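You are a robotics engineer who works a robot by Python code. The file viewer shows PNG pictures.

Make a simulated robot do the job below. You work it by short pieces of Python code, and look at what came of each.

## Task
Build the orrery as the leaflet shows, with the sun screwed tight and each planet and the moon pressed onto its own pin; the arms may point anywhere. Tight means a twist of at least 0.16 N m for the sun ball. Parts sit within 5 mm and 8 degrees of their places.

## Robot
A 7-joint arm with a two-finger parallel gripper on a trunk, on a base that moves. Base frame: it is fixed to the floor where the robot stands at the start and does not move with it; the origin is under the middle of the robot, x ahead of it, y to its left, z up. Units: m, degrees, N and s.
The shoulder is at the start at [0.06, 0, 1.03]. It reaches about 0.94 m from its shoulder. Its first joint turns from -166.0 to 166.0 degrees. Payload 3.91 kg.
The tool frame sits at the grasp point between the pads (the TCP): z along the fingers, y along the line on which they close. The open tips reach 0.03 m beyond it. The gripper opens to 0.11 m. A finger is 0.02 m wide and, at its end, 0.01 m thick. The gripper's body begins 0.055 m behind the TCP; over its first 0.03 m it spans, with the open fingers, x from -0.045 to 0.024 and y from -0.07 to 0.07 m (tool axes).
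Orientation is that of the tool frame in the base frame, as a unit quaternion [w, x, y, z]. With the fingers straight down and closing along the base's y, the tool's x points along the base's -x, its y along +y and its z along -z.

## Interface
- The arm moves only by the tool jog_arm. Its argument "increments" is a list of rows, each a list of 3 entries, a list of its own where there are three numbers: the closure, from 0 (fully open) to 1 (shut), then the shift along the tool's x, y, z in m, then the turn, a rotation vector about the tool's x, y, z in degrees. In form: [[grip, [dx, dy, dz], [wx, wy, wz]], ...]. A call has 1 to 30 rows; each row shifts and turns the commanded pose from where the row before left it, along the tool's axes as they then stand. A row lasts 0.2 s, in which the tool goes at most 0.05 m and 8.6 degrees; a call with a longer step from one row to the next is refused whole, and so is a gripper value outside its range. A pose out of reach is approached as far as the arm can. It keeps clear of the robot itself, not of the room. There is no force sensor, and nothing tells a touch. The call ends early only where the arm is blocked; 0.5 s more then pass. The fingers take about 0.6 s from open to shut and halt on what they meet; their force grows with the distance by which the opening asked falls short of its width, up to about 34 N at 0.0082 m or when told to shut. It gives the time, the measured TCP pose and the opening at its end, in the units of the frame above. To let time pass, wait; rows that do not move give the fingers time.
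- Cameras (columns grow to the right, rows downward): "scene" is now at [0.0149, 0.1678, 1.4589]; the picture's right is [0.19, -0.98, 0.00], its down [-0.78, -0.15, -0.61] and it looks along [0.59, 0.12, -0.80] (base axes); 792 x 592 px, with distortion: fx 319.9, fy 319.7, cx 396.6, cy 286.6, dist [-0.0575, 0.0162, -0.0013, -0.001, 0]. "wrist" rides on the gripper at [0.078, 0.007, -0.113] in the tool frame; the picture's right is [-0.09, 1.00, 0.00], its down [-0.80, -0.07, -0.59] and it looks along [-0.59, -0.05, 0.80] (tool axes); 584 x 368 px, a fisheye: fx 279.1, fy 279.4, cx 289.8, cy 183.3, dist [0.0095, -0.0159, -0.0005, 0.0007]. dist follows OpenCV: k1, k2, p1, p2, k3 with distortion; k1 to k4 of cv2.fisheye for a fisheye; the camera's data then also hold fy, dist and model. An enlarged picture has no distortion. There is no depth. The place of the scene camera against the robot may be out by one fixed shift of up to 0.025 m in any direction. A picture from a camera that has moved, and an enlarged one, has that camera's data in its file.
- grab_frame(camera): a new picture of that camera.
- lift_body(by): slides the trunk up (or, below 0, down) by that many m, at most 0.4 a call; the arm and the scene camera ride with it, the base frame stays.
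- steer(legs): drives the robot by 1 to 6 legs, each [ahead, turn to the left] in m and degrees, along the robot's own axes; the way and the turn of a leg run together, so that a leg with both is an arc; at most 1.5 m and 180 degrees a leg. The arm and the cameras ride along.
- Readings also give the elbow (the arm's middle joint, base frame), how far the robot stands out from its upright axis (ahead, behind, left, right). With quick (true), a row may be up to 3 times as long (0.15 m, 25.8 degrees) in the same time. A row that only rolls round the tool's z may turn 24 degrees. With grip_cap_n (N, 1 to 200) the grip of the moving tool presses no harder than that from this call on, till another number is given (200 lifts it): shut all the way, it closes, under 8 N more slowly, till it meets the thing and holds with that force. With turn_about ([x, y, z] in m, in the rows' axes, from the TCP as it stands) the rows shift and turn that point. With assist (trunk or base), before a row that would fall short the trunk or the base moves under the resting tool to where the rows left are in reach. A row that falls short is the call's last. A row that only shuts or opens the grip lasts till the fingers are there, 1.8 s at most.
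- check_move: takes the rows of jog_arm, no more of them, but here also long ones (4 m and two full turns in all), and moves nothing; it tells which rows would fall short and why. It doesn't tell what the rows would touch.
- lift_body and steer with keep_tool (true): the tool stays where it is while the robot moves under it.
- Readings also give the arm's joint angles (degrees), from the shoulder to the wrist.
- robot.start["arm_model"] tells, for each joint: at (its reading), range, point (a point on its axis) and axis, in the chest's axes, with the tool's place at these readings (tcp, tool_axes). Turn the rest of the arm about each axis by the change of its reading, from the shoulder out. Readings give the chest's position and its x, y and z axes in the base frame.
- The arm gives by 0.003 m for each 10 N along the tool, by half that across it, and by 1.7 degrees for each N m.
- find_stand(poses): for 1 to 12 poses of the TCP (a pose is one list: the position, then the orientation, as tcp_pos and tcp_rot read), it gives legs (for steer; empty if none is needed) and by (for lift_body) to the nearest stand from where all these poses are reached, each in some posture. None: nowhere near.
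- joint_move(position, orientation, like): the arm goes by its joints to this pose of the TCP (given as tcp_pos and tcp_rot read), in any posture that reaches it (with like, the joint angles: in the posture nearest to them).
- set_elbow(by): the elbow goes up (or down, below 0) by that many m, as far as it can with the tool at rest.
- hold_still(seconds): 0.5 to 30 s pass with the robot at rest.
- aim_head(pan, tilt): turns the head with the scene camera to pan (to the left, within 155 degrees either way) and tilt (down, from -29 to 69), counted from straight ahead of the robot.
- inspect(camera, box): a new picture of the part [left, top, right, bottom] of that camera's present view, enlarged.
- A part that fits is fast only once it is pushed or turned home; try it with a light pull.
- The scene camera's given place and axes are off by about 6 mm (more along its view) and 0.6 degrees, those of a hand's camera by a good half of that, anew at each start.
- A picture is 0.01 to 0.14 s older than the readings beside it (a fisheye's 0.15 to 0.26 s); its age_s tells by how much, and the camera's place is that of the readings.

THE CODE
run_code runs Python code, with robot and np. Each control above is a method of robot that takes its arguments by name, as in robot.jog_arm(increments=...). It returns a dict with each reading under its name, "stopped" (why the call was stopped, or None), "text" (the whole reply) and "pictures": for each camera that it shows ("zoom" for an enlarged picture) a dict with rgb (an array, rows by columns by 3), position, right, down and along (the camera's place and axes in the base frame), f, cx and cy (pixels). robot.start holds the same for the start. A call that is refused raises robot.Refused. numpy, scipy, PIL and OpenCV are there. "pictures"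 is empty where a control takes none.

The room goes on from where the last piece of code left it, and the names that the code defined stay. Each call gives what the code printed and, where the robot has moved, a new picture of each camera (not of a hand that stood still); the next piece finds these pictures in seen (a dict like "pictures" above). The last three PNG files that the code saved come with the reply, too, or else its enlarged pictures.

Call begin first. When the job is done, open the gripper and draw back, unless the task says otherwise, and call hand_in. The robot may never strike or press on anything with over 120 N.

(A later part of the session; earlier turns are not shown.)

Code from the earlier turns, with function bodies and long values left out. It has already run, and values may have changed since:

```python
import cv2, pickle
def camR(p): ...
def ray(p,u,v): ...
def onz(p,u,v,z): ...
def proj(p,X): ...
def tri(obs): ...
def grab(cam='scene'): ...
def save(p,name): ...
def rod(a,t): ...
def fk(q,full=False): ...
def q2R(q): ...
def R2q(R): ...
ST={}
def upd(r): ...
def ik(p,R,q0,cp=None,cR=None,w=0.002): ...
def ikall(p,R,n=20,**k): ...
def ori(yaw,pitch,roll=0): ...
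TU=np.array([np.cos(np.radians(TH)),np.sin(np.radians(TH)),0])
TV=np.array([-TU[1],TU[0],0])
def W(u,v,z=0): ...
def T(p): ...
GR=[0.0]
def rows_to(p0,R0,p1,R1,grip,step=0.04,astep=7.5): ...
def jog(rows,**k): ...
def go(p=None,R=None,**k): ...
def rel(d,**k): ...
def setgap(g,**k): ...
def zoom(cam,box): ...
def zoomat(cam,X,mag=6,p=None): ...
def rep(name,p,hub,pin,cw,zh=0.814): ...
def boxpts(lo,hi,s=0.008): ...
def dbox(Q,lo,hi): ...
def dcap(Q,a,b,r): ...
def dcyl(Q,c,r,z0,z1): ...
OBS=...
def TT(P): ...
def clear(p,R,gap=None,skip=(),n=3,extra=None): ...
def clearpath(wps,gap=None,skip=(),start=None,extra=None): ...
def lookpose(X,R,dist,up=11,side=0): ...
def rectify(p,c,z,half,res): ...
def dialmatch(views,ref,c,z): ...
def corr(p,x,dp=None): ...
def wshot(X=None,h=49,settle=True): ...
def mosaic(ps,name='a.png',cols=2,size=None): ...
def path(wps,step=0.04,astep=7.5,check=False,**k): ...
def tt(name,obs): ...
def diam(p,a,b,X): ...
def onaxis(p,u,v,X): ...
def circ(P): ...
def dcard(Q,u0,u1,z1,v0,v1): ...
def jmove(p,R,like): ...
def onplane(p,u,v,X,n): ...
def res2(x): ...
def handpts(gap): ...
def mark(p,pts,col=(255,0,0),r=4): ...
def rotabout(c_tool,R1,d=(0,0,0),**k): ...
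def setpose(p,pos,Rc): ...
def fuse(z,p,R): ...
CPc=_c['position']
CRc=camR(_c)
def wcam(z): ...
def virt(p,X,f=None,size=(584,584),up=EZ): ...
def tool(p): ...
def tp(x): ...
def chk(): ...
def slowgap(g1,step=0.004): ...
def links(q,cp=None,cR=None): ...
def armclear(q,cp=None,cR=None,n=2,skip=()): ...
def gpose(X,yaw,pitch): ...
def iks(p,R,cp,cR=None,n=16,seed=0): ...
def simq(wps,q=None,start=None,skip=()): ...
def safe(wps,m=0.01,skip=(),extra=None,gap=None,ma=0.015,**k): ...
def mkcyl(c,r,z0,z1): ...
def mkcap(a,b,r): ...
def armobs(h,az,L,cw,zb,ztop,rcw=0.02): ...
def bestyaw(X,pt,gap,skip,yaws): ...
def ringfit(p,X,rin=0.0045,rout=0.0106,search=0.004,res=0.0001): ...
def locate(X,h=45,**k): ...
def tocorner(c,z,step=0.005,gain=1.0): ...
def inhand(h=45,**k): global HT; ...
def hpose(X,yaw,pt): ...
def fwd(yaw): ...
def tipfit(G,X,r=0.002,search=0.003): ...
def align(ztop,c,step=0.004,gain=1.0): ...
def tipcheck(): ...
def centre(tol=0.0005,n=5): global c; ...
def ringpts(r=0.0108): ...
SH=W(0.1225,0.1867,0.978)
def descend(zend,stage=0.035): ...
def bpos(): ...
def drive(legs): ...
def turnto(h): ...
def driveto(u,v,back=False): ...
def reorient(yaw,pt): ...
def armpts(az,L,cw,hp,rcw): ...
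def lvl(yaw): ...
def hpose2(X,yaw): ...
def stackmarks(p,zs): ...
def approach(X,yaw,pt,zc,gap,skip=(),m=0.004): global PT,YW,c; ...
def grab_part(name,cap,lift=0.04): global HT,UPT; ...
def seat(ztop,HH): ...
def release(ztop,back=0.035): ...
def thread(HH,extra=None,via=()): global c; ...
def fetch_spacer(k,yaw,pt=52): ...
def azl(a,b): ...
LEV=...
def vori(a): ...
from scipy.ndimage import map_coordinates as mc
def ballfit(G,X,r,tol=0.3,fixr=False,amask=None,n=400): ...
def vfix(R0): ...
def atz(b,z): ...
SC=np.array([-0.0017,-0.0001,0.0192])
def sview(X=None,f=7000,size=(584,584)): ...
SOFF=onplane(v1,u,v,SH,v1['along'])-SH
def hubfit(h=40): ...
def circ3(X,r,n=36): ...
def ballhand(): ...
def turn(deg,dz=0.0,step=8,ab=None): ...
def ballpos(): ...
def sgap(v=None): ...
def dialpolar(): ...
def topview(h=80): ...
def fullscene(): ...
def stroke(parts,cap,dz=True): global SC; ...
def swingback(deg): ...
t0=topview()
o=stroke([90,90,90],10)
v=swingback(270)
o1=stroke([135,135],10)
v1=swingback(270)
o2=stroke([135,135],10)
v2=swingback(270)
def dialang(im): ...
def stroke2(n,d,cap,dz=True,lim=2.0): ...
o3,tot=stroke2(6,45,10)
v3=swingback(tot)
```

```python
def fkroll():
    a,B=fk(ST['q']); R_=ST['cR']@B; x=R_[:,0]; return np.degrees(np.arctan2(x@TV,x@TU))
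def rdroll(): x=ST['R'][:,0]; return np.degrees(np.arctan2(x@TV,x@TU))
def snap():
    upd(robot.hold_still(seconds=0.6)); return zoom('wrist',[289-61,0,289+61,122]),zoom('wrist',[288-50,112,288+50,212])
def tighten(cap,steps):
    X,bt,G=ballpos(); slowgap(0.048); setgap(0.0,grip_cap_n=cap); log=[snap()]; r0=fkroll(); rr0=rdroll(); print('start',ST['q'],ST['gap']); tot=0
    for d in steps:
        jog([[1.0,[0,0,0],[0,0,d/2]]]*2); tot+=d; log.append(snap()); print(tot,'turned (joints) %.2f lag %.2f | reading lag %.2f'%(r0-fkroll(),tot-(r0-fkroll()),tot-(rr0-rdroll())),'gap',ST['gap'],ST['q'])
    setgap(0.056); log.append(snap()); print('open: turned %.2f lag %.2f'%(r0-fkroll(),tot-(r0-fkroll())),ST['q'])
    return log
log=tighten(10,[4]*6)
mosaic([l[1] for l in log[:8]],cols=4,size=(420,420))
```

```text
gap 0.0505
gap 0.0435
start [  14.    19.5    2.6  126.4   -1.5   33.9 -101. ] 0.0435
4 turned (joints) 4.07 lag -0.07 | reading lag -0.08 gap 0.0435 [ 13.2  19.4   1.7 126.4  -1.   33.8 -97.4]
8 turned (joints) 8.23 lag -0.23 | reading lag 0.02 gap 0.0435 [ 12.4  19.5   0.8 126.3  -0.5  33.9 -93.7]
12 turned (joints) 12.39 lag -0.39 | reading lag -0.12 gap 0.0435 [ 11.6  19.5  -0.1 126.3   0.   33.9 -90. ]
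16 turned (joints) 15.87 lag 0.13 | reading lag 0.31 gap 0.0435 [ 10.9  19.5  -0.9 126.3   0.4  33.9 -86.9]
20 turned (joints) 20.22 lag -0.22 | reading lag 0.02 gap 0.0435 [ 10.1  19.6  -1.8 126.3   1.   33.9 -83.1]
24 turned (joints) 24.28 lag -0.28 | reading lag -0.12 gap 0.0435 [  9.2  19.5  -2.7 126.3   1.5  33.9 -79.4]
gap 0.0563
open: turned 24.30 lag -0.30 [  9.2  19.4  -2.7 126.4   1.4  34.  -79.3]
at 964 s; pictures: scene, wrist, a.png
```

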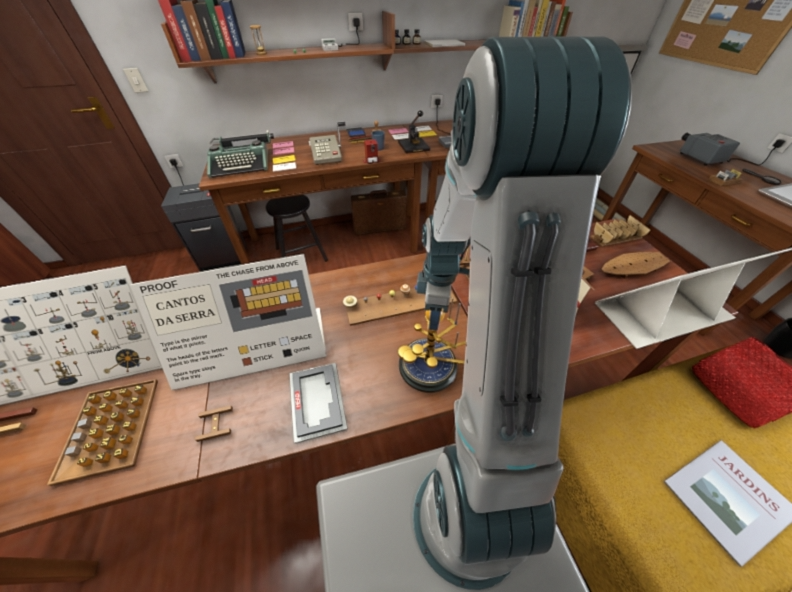

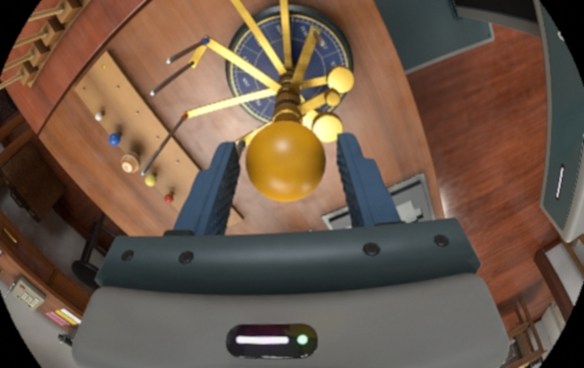

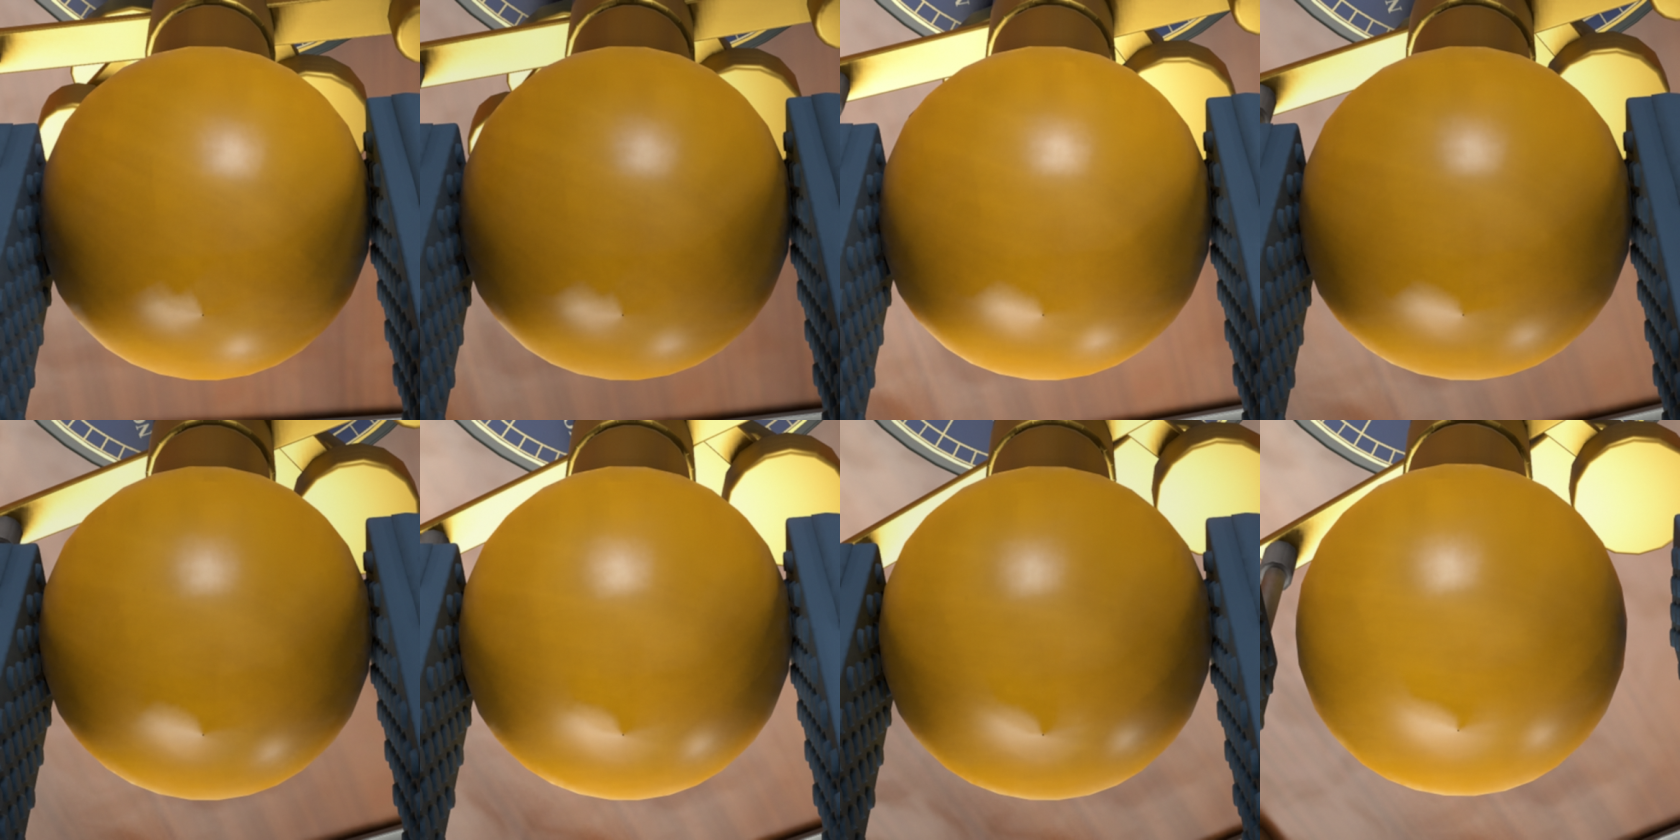

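```python
def unwrap(z,Ct):
    """surface of the sun in the tool frame: rows polar angle, columns azimuth (0.5 deg)"""
    q=setpose(z,CPc,CRc); az=np.radians(np.arange(-70,70,0.5)); po=np.radians(np.arange(15,80,0.5))
    P=Ct+0.0217*np.stack([np.outer(np.sin(po),np.cos(az)),np.outer(np.sin(po),np.sin(az)),-np.outer(np.cos(po),np.ones_like(az))],-1)
    uv=proj(q,P.reshape(-1,3)).reshape(len(po),len(az),2).astype(np.float32)
    g=np.log(z['rgb'].astype(np.float32)[...,:2].sum(2)+5); U=cv2.remap(g,uv[...,0],uv[...,1],cv2.INTER_LINEAR)
    return cv2.GaussianBlur(U,(0,0),1.2)-cv2.GaussianBlur(U,(0,0),4)
def sunU(z):
    q=setpose(z,CPc,CRc); b=ballfit(q,np.array([0,0,0.019]),0.0217); return unwrap(z,b['X'])
def slip(U0,U1,m=90):
    A=np.clip(U0,-.006,.006)[6:-6]; B=np.clip(U1,-.006,.006)[6:-6]; A=A-A.mean(1,keepdims=True); B=B-B.mean(1,keepdims=True); n=A.shape[1]; sc=[]
    for s_ in range(-m,m+1):
        a=A[:,max(0,-s_)+6:n-max(0,s_)-6]; b=B[:,max(0,s_)+6:n-max(0,-s_)-6]; sc.append((a*b).sum()/np.sqrt((a*a).sum()*(b*b).sum()))
    sc=np.array(sc); k=sc.argmax(); return float((k-m)*0.5),round(float(sc[k]),2)
Us=[sunU(l[1]) for l in log]
print([slip(Us[0],u) for u in Us])
mosaic([np.repeat(np.clip(u*8000+128,0,255).astype(np.uint8)[...,None],3,2) for u in Us],cols=4)
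```

```text
[(0.0, 1.0), (-4.0, 0.56), (-8.0, 0.44), (-12.5, 0.44), (-15.5, 0.43), (-20.0, 0.39), (-24.0, 0.37), (-23.0, 0.32)]
at 964 s; pictures: a.png
```

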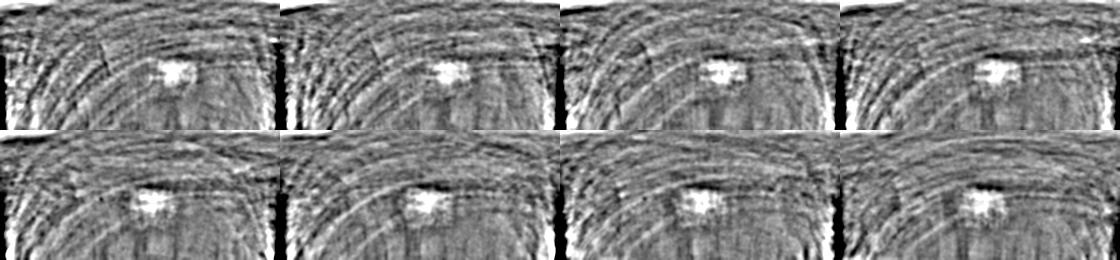

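```python
U3=[sunU(x[1]) for x in o3]
print([slip(U3[i],U3[i+1],110) for i in range(5)])
print([slip(U3[i],U3[i+1],10) for i in range(5)])
mosaic([cv2.resize(np.repeat(np.clip(u*8000+128,0,255).astype(np.uint8)[...,None],3,2),None,fx=2,fy=2) for u in U3+[Us[0],Us[3],Us[6]]],cols=3)
```

```text
[(-46.0, 0.11), (1.0, 0.13), (0.0, 0.2), (-1.0, 0.25), (0.0, 0.22)]
[(-1.0, 0.09), (1.0, 0.13), (0.0, 0.2), (-1.0, 0.25), (0.0, 0.22)]
at 964 s; pictures: a.png
```

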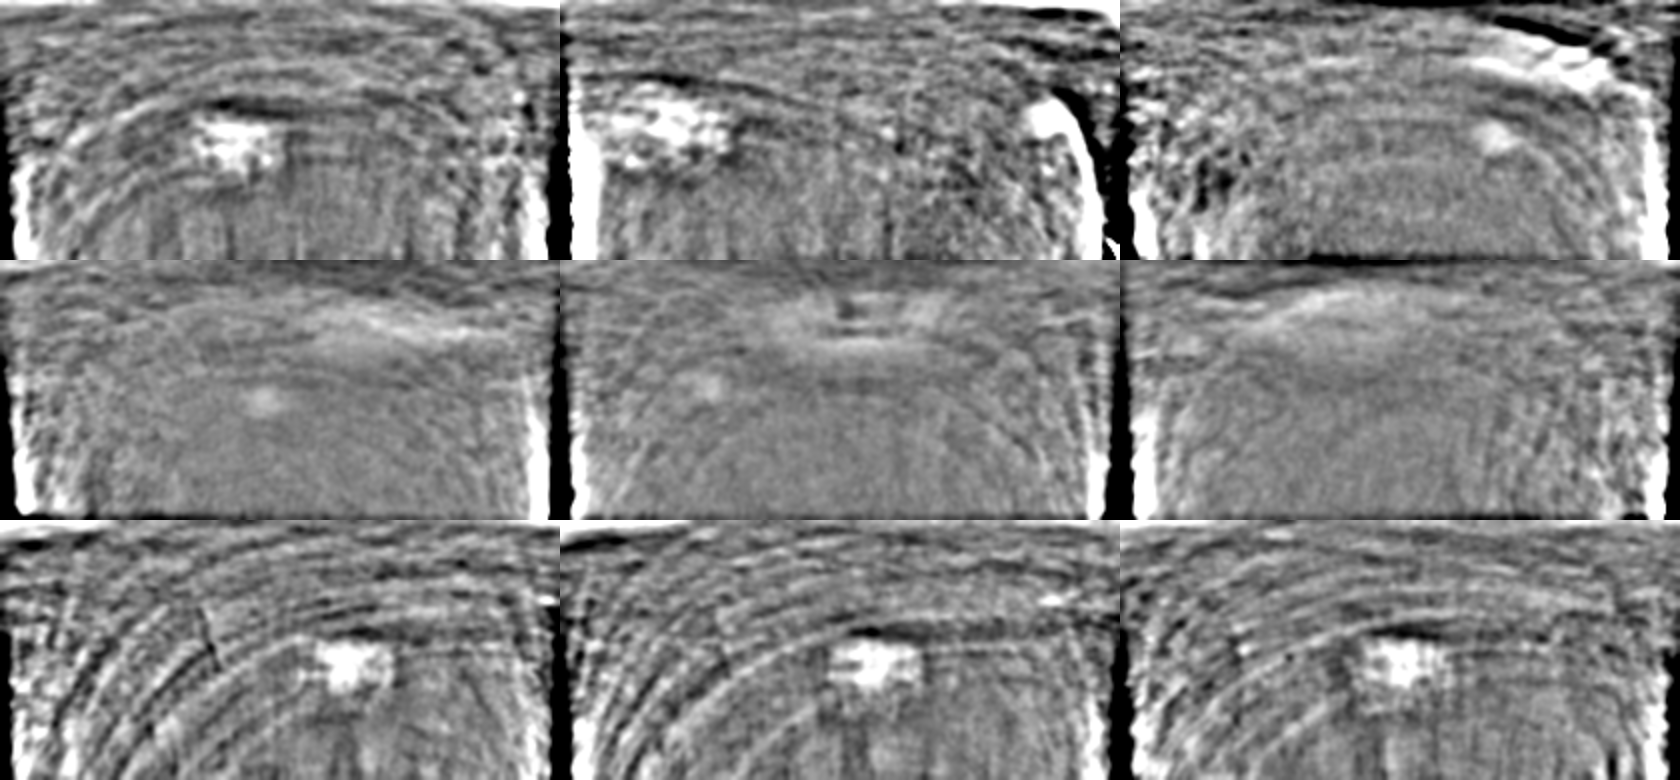

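```python
def outline(z):
    q=setpose(z,CPc,CRc); b=ballfit(q,np.array([0,0,0.019]),0.0217); X=b['X']; D=np.linalg.norm(X-CPc); rp=300; f=rp/np.tan(b['a'])
    V=virt(q,X,f,(700,700),up=np.array([1.,0,0])); cx,cy=proj(V,X); im=np.sqrt(cv2.GaussianBlur(V['rgb'].astype(np.float32),(0,0),1.5)+8)
    th=np.radians(np.arange(0,360,0.5)); rs=np.arange(rp-7,rp+7,0.25); xs=cx+np.outer(np.sin(th),rs); ys=cy-np.outer(np.cos(th),rs)
    pr=np.stack([mc(im[...,k],[ys,xs],order=3,mode='nearest') for k in range(3)],-1); g=np.linalg.norm(np.gradient(pr,axis=1),axis=2)**4
    r=(g*rs).sum(1)/g.sum(1)-rp
    from scipy.ndimage import gaussian_filter1d as gf
    return gf(r,1.5,mode='wrap')-gf(r,14,mode='wrap')
def plot(rs,name='a.png',sc=35):
    M=np.full((90*len(rs),1440,3),255,np.uint8)
    for i,r in enumerate(rs):
        pts=np.c_[np.arange(720)*2,90*i+45-np.clip(r,-1.2,1.2)*sc].astype(np.int32); cv2.polylines(M,[pts],False,(0,0,0),1,cv2.LINE_AA)
    save(M,name)
Os=[outline(l[1]) for l in log]; O3=[outline(x[1]) for x in o3]
plot(O3+Os)
```

```text
at 964 s; pictures: a.png
```

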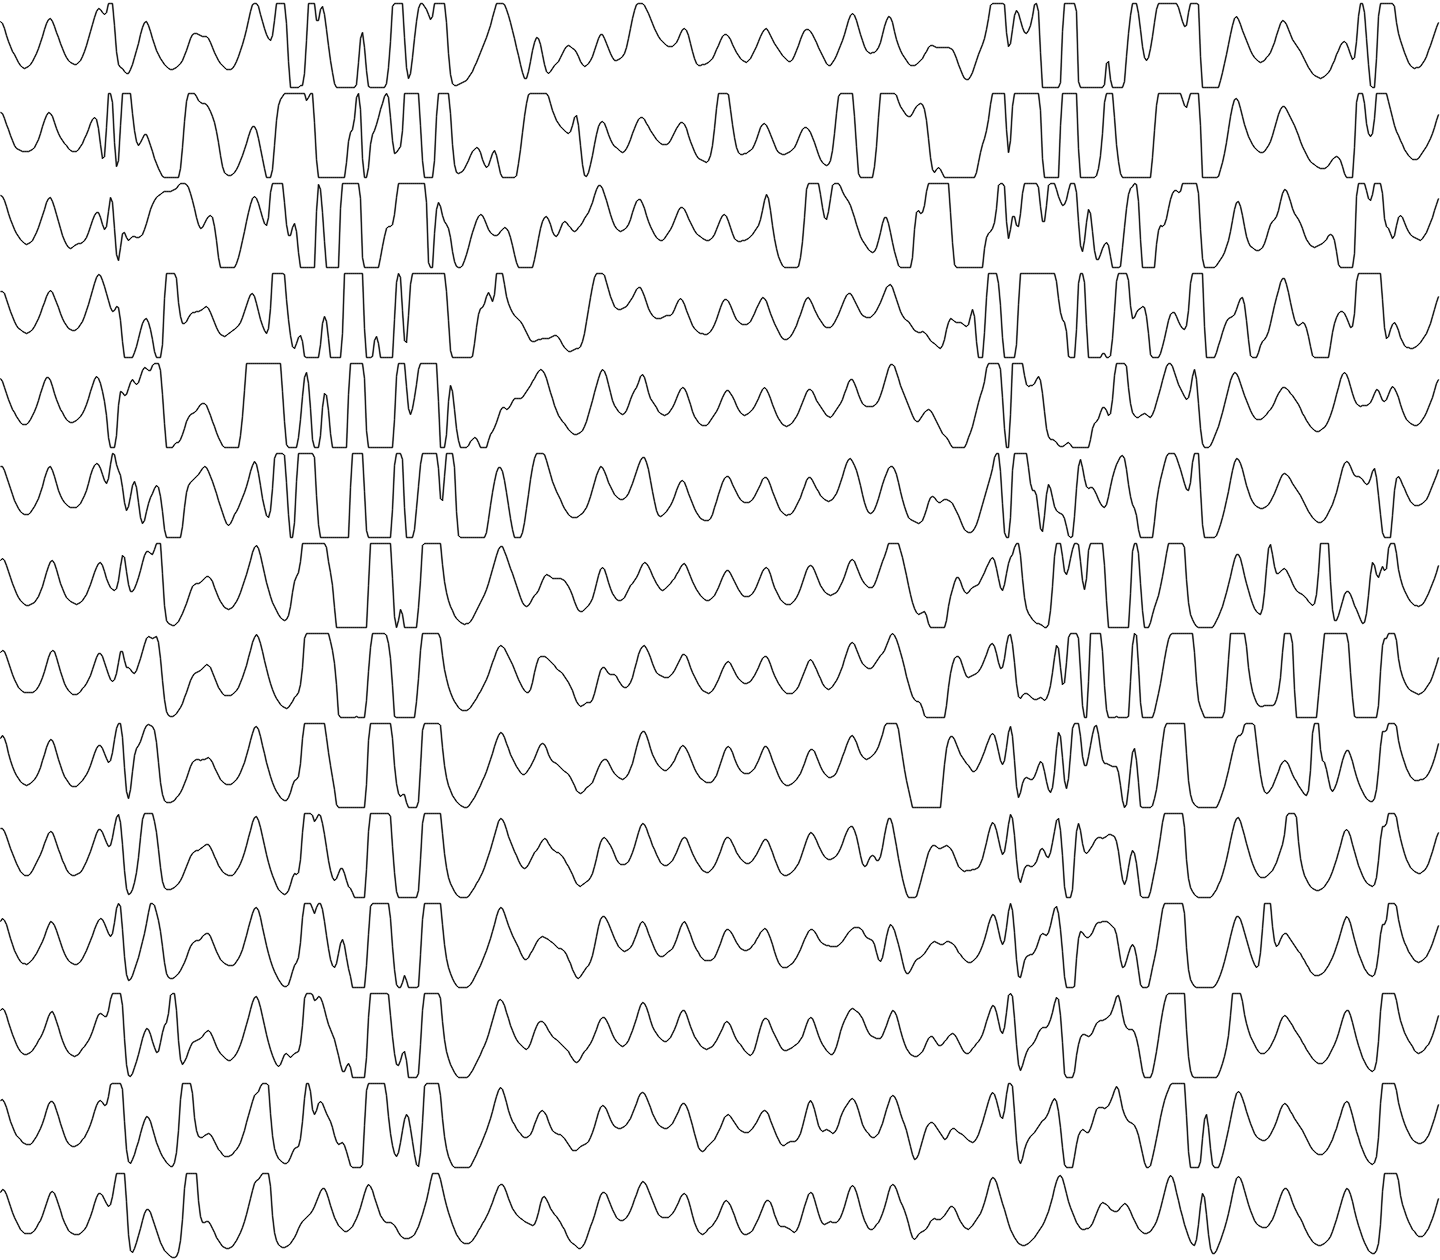

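```python
def phase(r):
    th=np.arange(0,360,0.5); out=[]
    for c0,half,per in [(0,19,12.4),(181,21,10.3)]:
        d=(th-c0+180)%360-180; w=np.clip(1-(d/half)**2,0,None); s_=(np.clip(r,-0.9,0.9)*w*np.exp(2j*np.pi*d/per)).sum()/w.sum(); out.append(round(float(np.angle(s_)/2/np.pi*15),1))
    return out
print([phase(o_) for o_ in Os])
def tighten(cap,steps,maxslip=6,maxdial=3):
    X,bt,G=ballpos(); slowgap(0.048); setgap(0.0,grip_cap_n=cap); log=[snap()]; r0=fkroll(); p0=np.array(phase(outline(log[0][1]))); print('start',ST['q'],ST['gap'],p0,bt); tot=0; wshot(settle=False); a0=dialang(topview()); pl=p0; sl=np.zeros(2)
    for d in steps:
        jog([[1.0,[0,0,d/720*0.001],[0,0,d/2]]]*2); tot+=d; log.append(snap()); ph=np.array(phase(outline(log[-1][1]))); sl+=(ph-pl+7.5)%15-7.5; pl=ph; wshot(settle=False); a=dialang(topview())
        print(tot,'lag %.2f'%((tot-(r0-fkroll())+180)%360-180),'gap',ST['gap'],'slip',sl.round(1),'dial %.1f'%(a-a0))
        if np.abs(sl).min()>maxslip or abs(a-a0)>maxdial: break
    q1=fkroll(); setgap(0.056); log.append(snap()); print('open: spring %.2f'%(q1-fkroll()),phase(outline(log[-1][1])),ST['q'])
    return log
log=tighten(10,[6]*16)
```

```text
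[[0.4, 0.6], [0.6, 0.6], [0.5, 0.7], [0.4, 0.7], [0.6, 0.5], [0.6, 0.6], [0.5, 0.3], [0.9, 0.5]]
gap 0.0503
gap 0.0433
start [  9.2  19.4  -2.8 126.3   1.4  33.9 -79.2] 0.0433 [0.4 0.5] [-0.13 -0.71 19.28]
6 lag 0.57 gap 0.0433 slip [-0.4  0.2] dial 0.1
12 lag 0.69 gap 0.0433 slip [-0.4 -0.2] dial -0.3
18 lag 0.63 gap 0.0433 slip [-0.5  0.7] dial 0.4
24 lag 0.19 gap 0.0433 slip [-0.4  0.1] dial 0.4
30 lag 0.18 gap 0.0433 slip [-0.2 -0.4] dial -0.1
36 lag 0.20 gap 0.0433 slip [-0.2 -0.9] dial -0.1
42 lag 0.43 gap 0.0433 slip [-0.2 -0.3] dial -0.1
48 lag 0.66 gap 0.0431 slip [-2.1 -1.8] dial 0.4
54 lag 0.39 gap 0.0427 slip [-7.6 -7.5] dial 0.6
gap 0.0555
open: spring -0.00 [-7.1, -7.1] [ -0.7  20.2 -14.3 126.    8.8  34.9 -32.6]
at 980 s; pictures: scene, wrist, 2267_zoom.png, 2270_zoom.png, 2271_zoom.png
```

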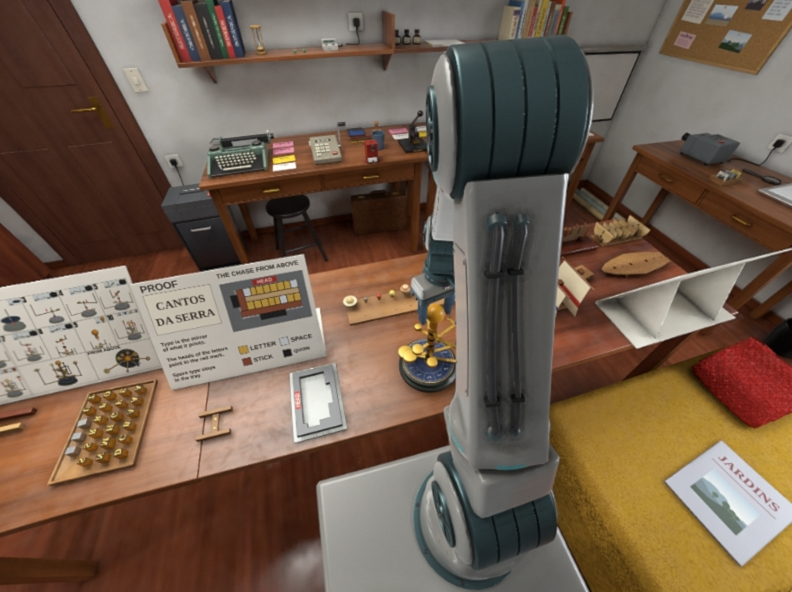

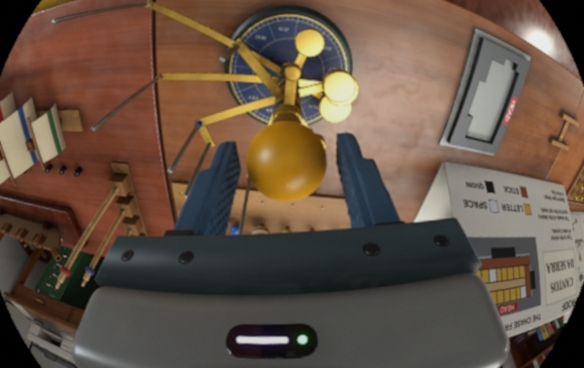

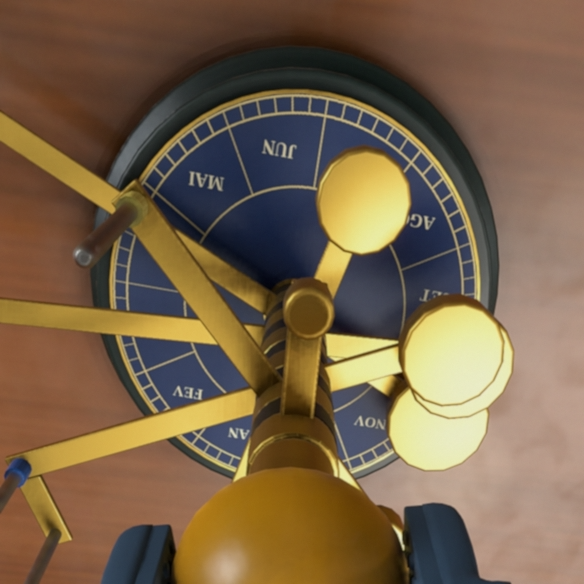

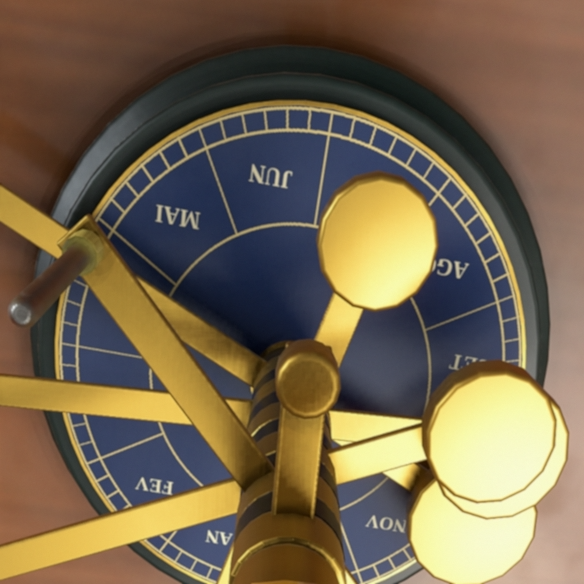

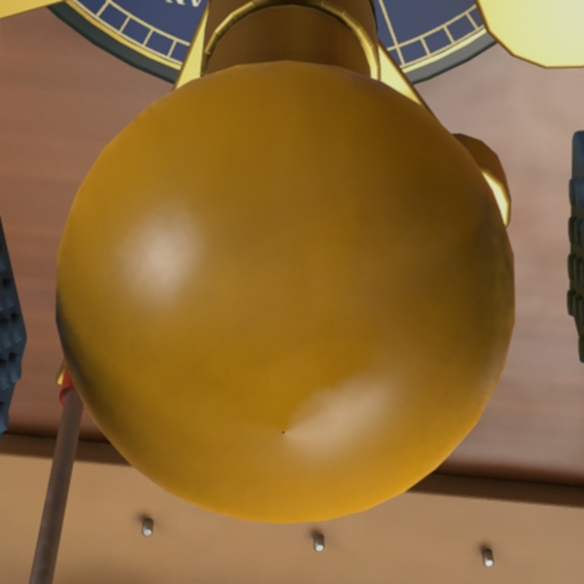

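```python
def handturn(z0,z1):
    """turn of the hand about the shaft between two close pictures of the dial (deg), and shift (mm)"""
    ims=[]
    for z in (z0,z1):
        q=setpose(z,CPc,CRc); n=340; g=(np.arange(n)-n/2+0.5)*0.0004; A,B=np.meshgrid(g,g); X=np.stack([-B,A,np.full_like(A,0.217)],-1)
        uv=proj(q,X.reshape(-1,3)).reshape(n,n,2).astype(np.float32); ims.append(cv2.remap(z['rgb'],uv[...,0],uv[...,1],cv2.INTER_CUBIC))
    m=(cv2.medianBlur(ims[0],15)[...,2].astype(int)>cv2.medianBlur(ims[0],15)[...,0].astype(int)+8).astype(np.uint8); m=cv2.erode(m,np.ones((9,9),np.uint8))
    g0,g1=[cv2.cvtColor(i,cv2.COLOR_RGB2GRAY).astype(np.float32) for i in ims]
    cc,Wm=cv2.findTransformECC(g1,g0,np.eye(2,3,dtype=np.float32),cv2.MOTION_EUCLIDEAN,(3,200,1e-7),m,3)
    c0=np.array([169.5,169.5,1]); return round(float(np.degrees(np.arctan2(Wm[1,0],Wm[0,0]))),3),((Wm@c0-c0[:2])*0.4).round(2),round(cc,3),ims
r=handturn(log[-2][0],log[-1][0]); print(r[:3]); mosaic(r[3])
```

```text
(0.001, array([ 0.07, -0.  ]), 0.999)
at 980 s; pictures: a.png
```

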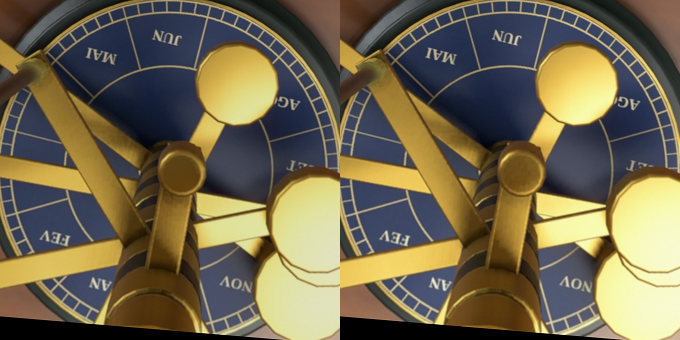

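```python
X,bt,G=ballpos(); print(bt)
jog([[GR[0],[bt[0]/1000*0.7,bt[1]/1000*0.7,-0.002],[0,0,0]]])
slowgap(0.048); setgap(0.0,grip_cap_n=10); X,b0,G=ballpos(); print('held',b0,ST['gap'])
for k in range(1,9):
    jog([[1.0,[0,0,0.001],[0,0,0]]]); X,b1,G=ballpos(); sl=np.linalg.norm(b0)*0+b0[2]-b1[2]; print(k,b1,'slid %.2f give %.2f'%(sl,k-sl),ST['gap'],ST['q'])
    if sl>2.0: break
setgap(0.056); X,b2,G=ballpos(); print('open',b2,ST['q'])
```

```text
[-0.13 -0.12 19.26]
gap 0.0486
gap 0.0426
held [ 0.22 -0.   21.77] 0.0426
1 [ 0.22 -0.02 21.77] slid 0.00 give 1.00 0.0426 [ -0.8  19.9 -14.4 125.8   8.6  35.3 -32.4]
2 [ 0.22 -0.02 21.77] slid 0.00 give 2.00 0.0426 [ -0.7  19.9 -14.4 125.8   8.7  35.3 -32.5]
3 [ 0.24 -0.01 21.73] slid 0.04 give 2.96 0.0426 [ -0.7  19.9 -14.3 125.8   8.7  35.2 -32.5]
4 [ 0.24 -0.01 21.24] slid 0.53 give 3.47 0.0426 [ -0.7  20.  -14.3 125.8   8.7  35.1 -32.4]
5 [ 0.33  0.03 19.84] slid 1.93 give 3.07 0.0428 [ -0.7  20.1 -14.3 125.9   8.8  34.9 -32.5]
6 [ 0.38  0.02 18.68] slid 3.09 give 2.91 0.043 [ -2.6  20.4 -16.5 126.   10.3  34.7 -33.8]
gap 0.0558
open [-0.45 -0.59 15.77] [ -2.5  20.6 -16.3 126.3  10.4  34.2 -34. ]
at 989 s; pictures: scene, wrist, 2301_zoom.png, 2305_zoom.png, 2309_zoom.png
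```

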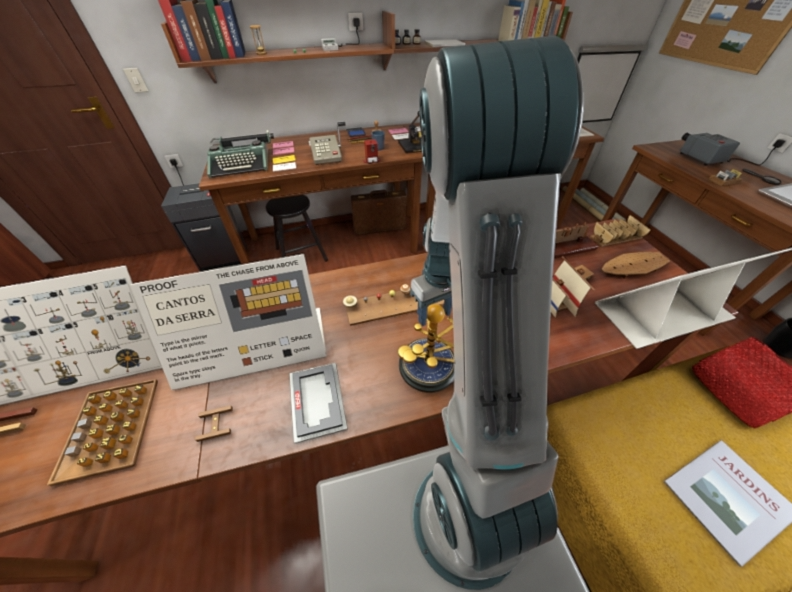

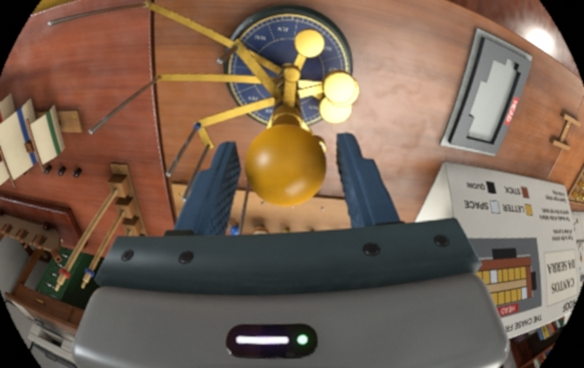

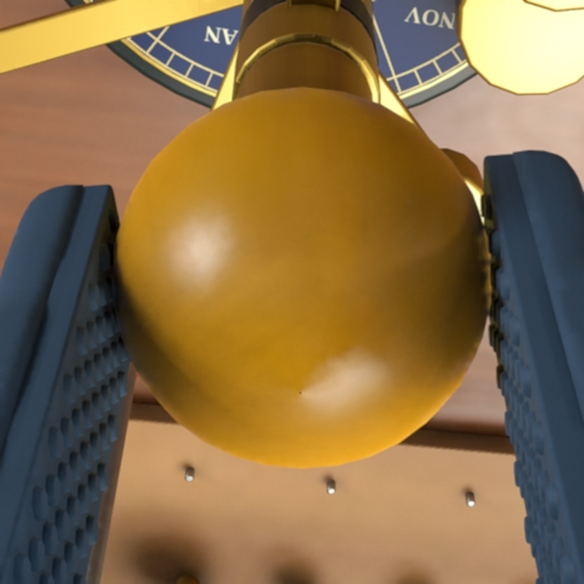

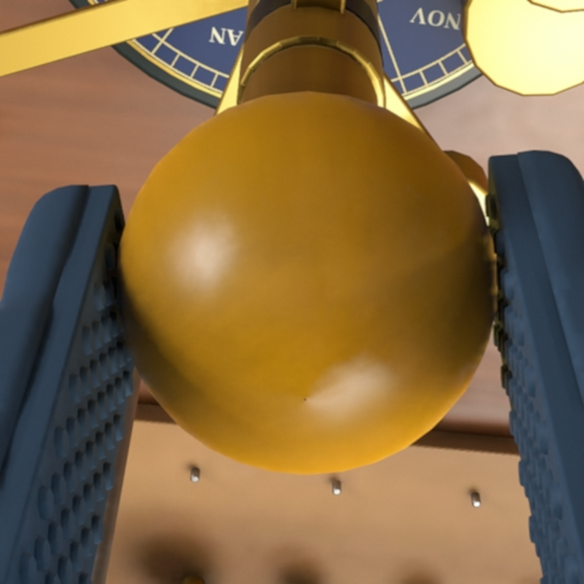

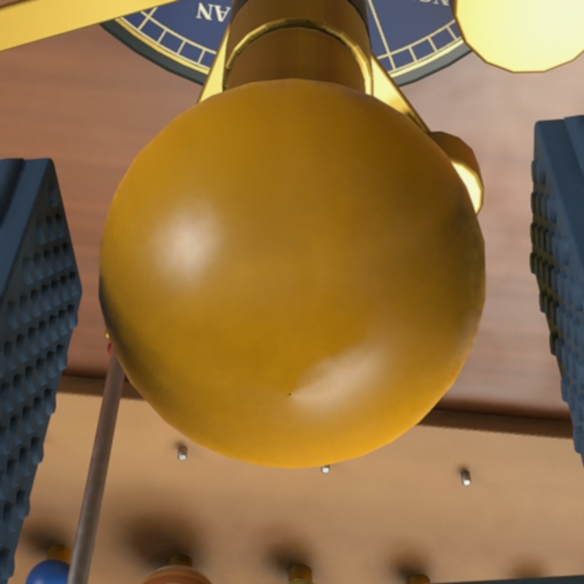

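```python
X,bt,G=ballpos(); jog([[GR[0],[bt[0]/1000*0.6,bt[1]/1000*0.6,(bt[2]-18.5)/1000],[0,0,0]]])
log=tighten(18,[4]*14,maxslip=9)
print(handturn(log[-2][0],log[-1][0])[:3]); mosaic([log[0][1],log[-1][1]])
```

```text
gap 0.05
gap 0.0426
start [ -2.6  20.5 -16.4 126.1  10.3  34.6 -33.8] 0.0426 [-7.4 -6.3] [ 0.54 -0.16 17.74]
4 lag 0.43 gap 0.0426 slip [ 0.2 -0.8] dial -0.5
8 lag 0.39 gap 0.0426 slip [-0.1 -1.5] dial -0.0
12 lag 0.09 gap 0.0419 slip [-4.3 -6.2] dial -0.1
16 lag 0.18 gap 0.0416 slip [ -9.  -10.4] dial 0.1
20 lag 0.37 gap 0.0412 slip [-11.  -10.7] dial 0.0
gap 0.0559
open: spring 0.24 [-3.7, -2.4] [ -6.6  20.9 -21.  126.2  12.8  34.6 -16.3]
(0.17, array([0.86, 0.51]), 0.998)
at 1001 s; pictures: scene, wrist, a.png
```

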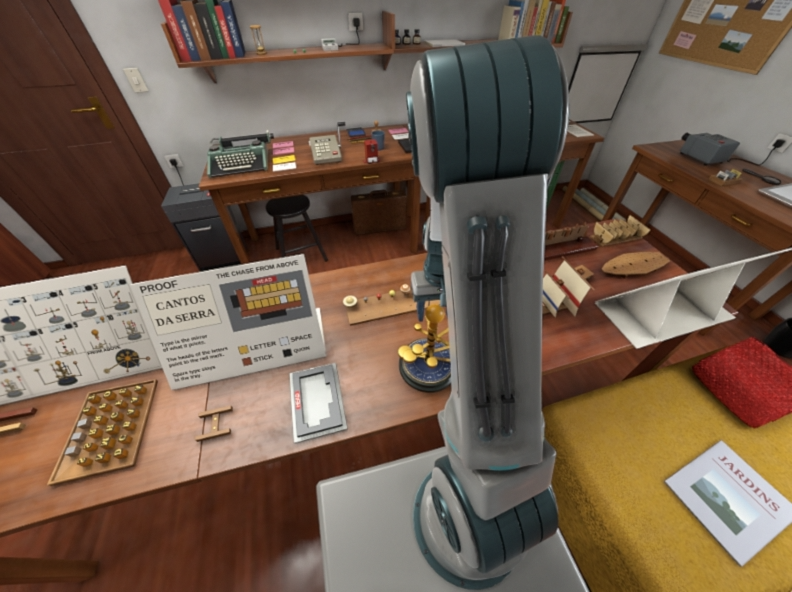

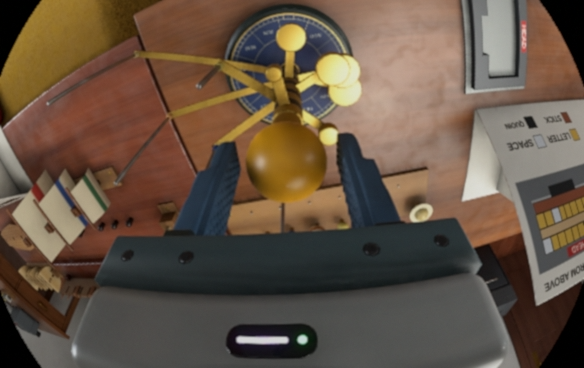

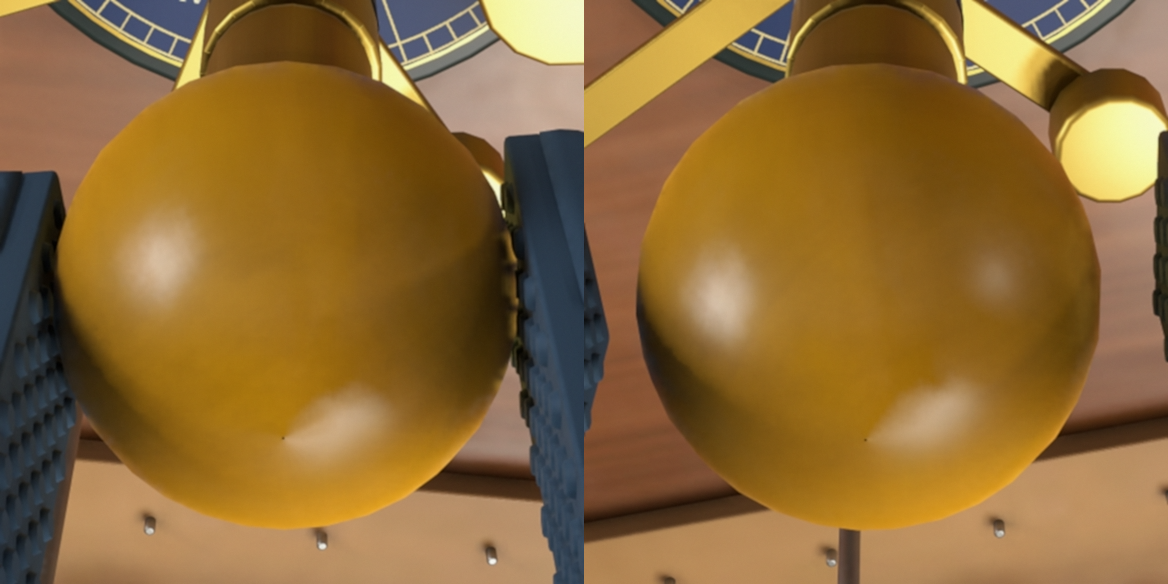

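```python
log=tighten(15,[4]*5,maxslip=4)
print(handturn(log[-2][0],log[-1][0])[:3]); mosaic([log[0][1],log[-1][1]])
```

```text
gap 0.0482
gap 0.0413
start [ -6.7  20.8 -21.  126.2  12.7  34.7 -16.2] 0.0412 [-4.  -2.7] [ 0.22 -0.15 17.68]
4 lag 0.23 gap 0.0412 slip [-0.8  0.7] dial -0.1
8 lag 0.23 gap 0.0412 slip [-1.4 -1.4] dial -0.4
12 lag 0.48 gap 0.0412 slip [-1.5 -5.5] dial -0.1
16 lag 0.42 gap 0.0419 slip [-6.2 -7.2] dial 0.0
gap 0.0557
open: spring 0.48 [4.4, 4.3] [ -9.9  21.3 -24.7 126.2  14.9  35.1  -2.2]
(0.517, array([0.02, 0.  ]), 0.959)
at 1011 s; pictures: scene, wrist, a.png
```

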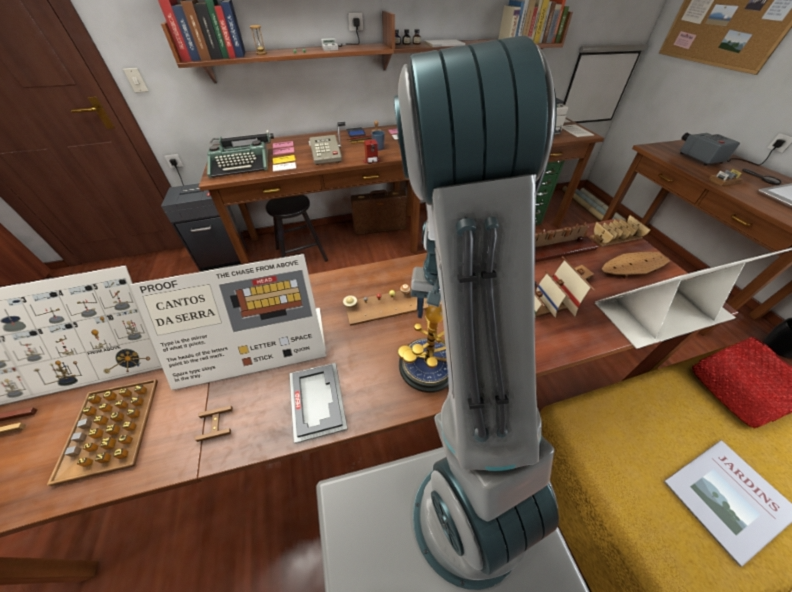

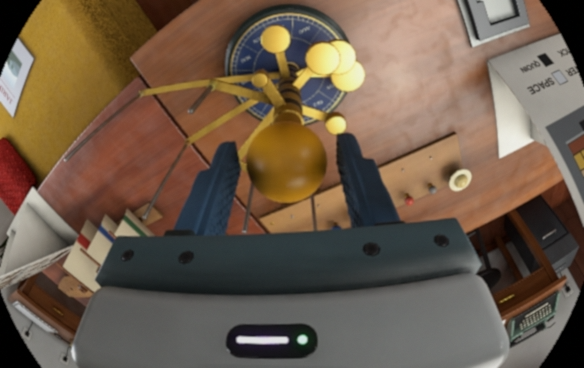

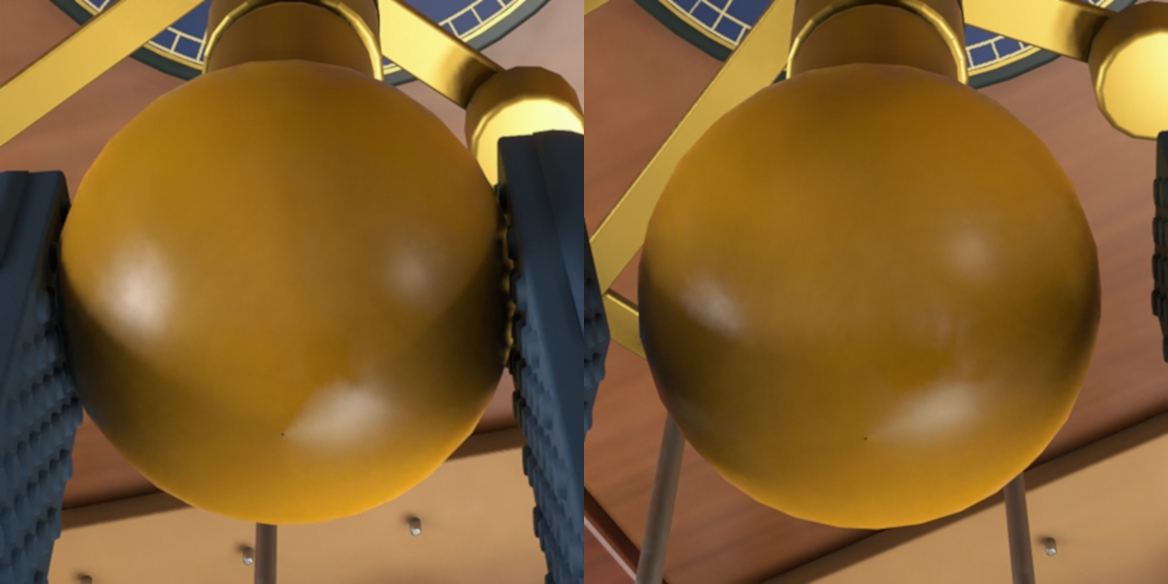

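```python
rel([0,0,0.05],step=0.01)
SUNC=np.r_[SH[:2],1.0128]; OBS['sun']=lambda Q:np.minimum(np.linalg.norm(Q-T(SUNC),axis=1)-0.022,dcyl(Q,T(SH)[:2],0.0095,0.96,1.0))
PA=dict(sat=(-115,0.186),jup=(-89,0.141),mars=(-14,0.110),earth=(-68,0.0864),moon=(-52,0.0903),venus=(-136,0.061),merc=(1,0.042))
PIN={k:np.r_[(SH+fwd(a)*r)[:2],0.988] for k,(a,r) in PA.items()}
VIEWS=[]
def survey(h=22):
    wshot(); d={}
    w=wshot(settle=False)
    for k,X in PIN.items():
        u,v=proj(w,X)
        if 25<u<559 and 10<v<235: d[k]=wshot(X,h,False)
    VIEWS.append(d); return [virt(d[k],PIN[k],np.linalg.norm(PIN[k]-d[k]['position'])*9000,(220,220)) if k in d else np.zeros((220,220,3),np.uint8) for k in PIN]
safe([(W(0.13,0.10,1.10),vori(90))],step=0.03); r1=survey()
safe([(W(0.16,0.12,1.10),vori(0))],step=0.03); r2=survey()
safe([(W(0.13,0.15,1.10),vori(-90))],step=0.03); r3=survey()
mosaic(r1+r2+r3,cols=7)
```

```text
at [0.1226 0.1874 1.0807] err mm [-0.7  1.   1.3] deg 0.11 q [-12.6  15.2 -27.2 124.    9.8  42.6   2.4] gap 0.0557
clear [(0.0224, 'fing', 'sun'), (0.0626, 'fing', 'aMerc')] (0.196, 'fore', 'sun')
at [0.1298 0.0993 1.0992] err mm [-0.  -0.8 -0.8] deg 0.49 q [-11.7  20.4 -41.5 116.5  18.1  49.4  49.9] gap 0.0557
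   arm [(0.226, 'fore', 'sun')]
clear [(0.0475, 'fing', 'sun'), (0.0766, 'fing', 'aEarth')] (0.224, 'fore', 'sun')
at [0.1599 0.1191 1.0982] err mm [ 0.2 -0.9 -1.8] deg 0.29 q [  1.   20.2 -21.9 112.4   9.7  49.4 -28.7] gap 0.0557
   arm [(0.222, 'fore', 'sun')]
clear [(0.0371, 'fing', 'sun'), (0.0759, 'fing', 'aEarth')] (0.217, 'fore', 'sun')
at [0.1296 0.1495 1.1001] err mm [-0.3 -0.6  0.1] deg 0.37 q [  12.7   13.9   -4.2  119.8    1.    46.1 -107.9] gap 0.0557
   arm [(0.215, 'fore', 'sun')]
at 1021 s; pictures: scene, wrist, a.png
```

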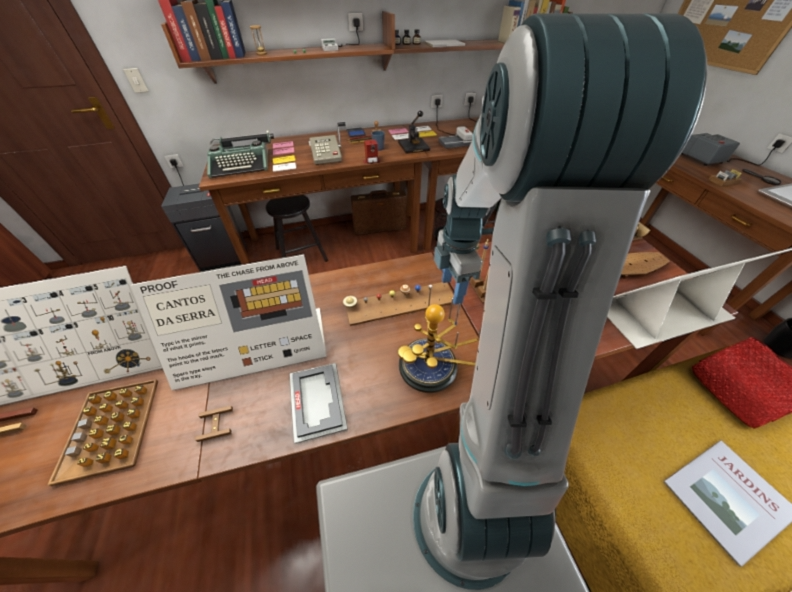

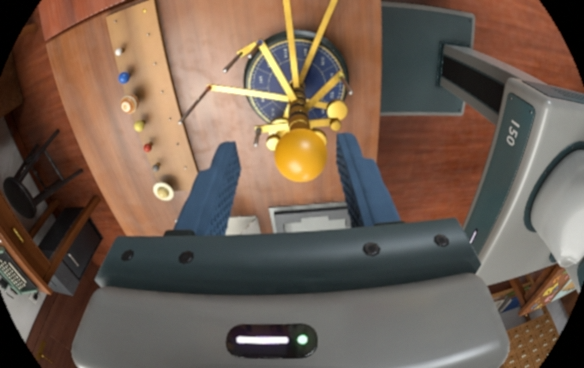

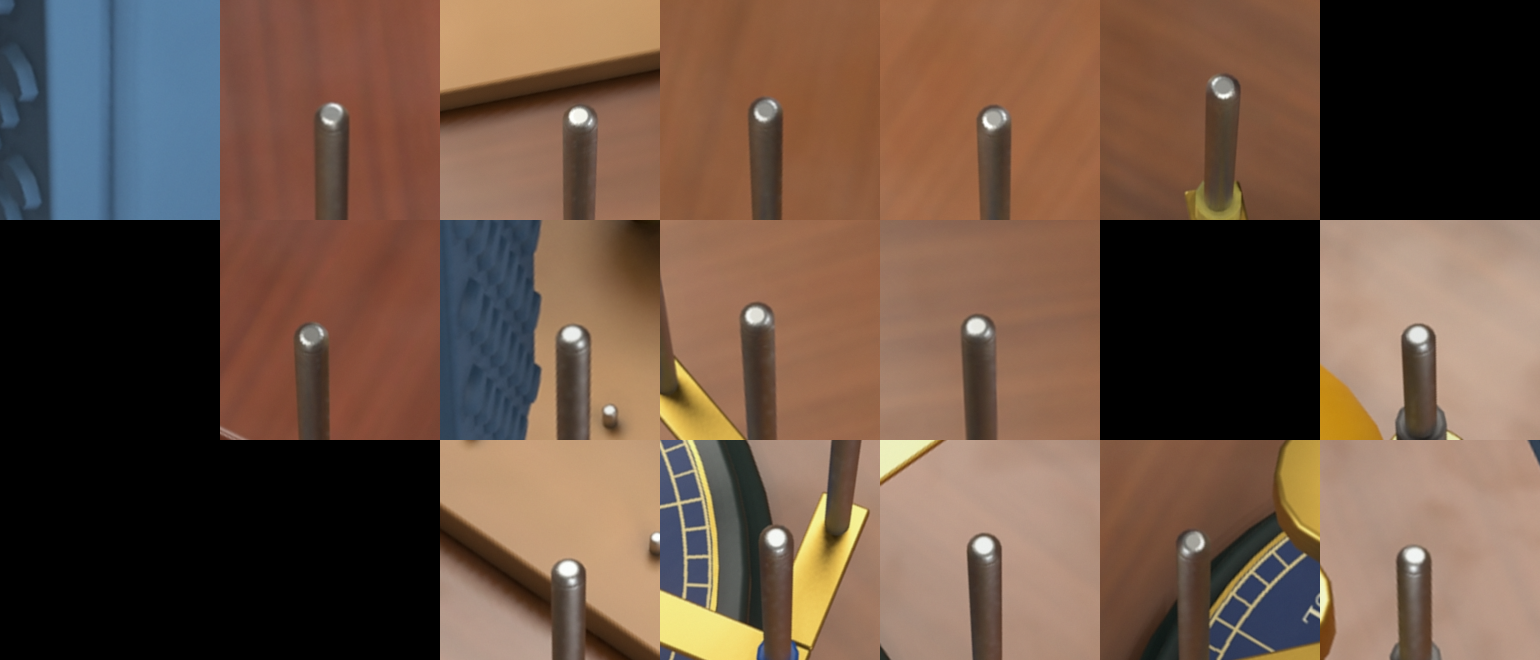

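```python
ks=list(PIN); px={0:dict(jup=(332,114),mars=(579,116),earth=(765,110),moon=(994,118),venus=(1222,86)),1:dict(jup=(311,335),mars=(572,334),earth=(756,315),moon=(976,326),merc=(1417,335)),2:dict(mars=(568,568),earth=(777,537),moon=(983,545),venus=(1193,541),merc=(1413,554))}
rows_=[r1,r2,r3]; PIN2={}
for j,k in enumerate(ks):
    obs=[(rows_[i][j],px[i][k][0]-220*j,px[i][k][1]-220*i) for i in range(3) if k in px[i]]
    if len(obs)>1:
        X,res=tri(obs); PIN2[k]=X; print(k,T(X),res,'r %.4f'%np.linalg.norm((X-SH)[:2]),[T(onz(*o_,0.989))[:2] for o_ in obs])
```

```text
jup [0.1252 0.0495 0.9936] [0.21, 0.21] r 0.1372 [array([0.1248, 0.0469]), array([0.1263, 0.0476])]
mars [0.2281 0.157  0.9888] [0.57, 0.54, 0.41] r 0.1097 [array([0.2274, 0.1571]), array([0.2285, 0.1574]), array([0.2282, 0.1566])]
earth [0.1559 0.1073 0.9897] [0.71, 0.63, 0.57] r 0.0862 [array([0.1553, 0.1071]), array([0.1566, 0.1076]), array([0.1563, 0.1069])]
moon [0.1774 0.1166 0.9898] [0.62, 0.67, 0.53] r 0.0891 [array([0.1769, 0.1164]), array([0.1783, 0.117 ]), array([0.1778, 0.1162])]
venus [0.0762 0.1442 0.9886] [0.45, 0.45] r 0.0629 [array([0.0758, 0.1443]), array([0.0767, 0.144 ])]
merc [0.163  0.188  0.9876] [0.37, 0.37] r 0.0405 [array([0.1628, 0.1879]), array([0.1624, 0.187 ])]
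at 1021 s; pictures: none, as the robot has not moved
```

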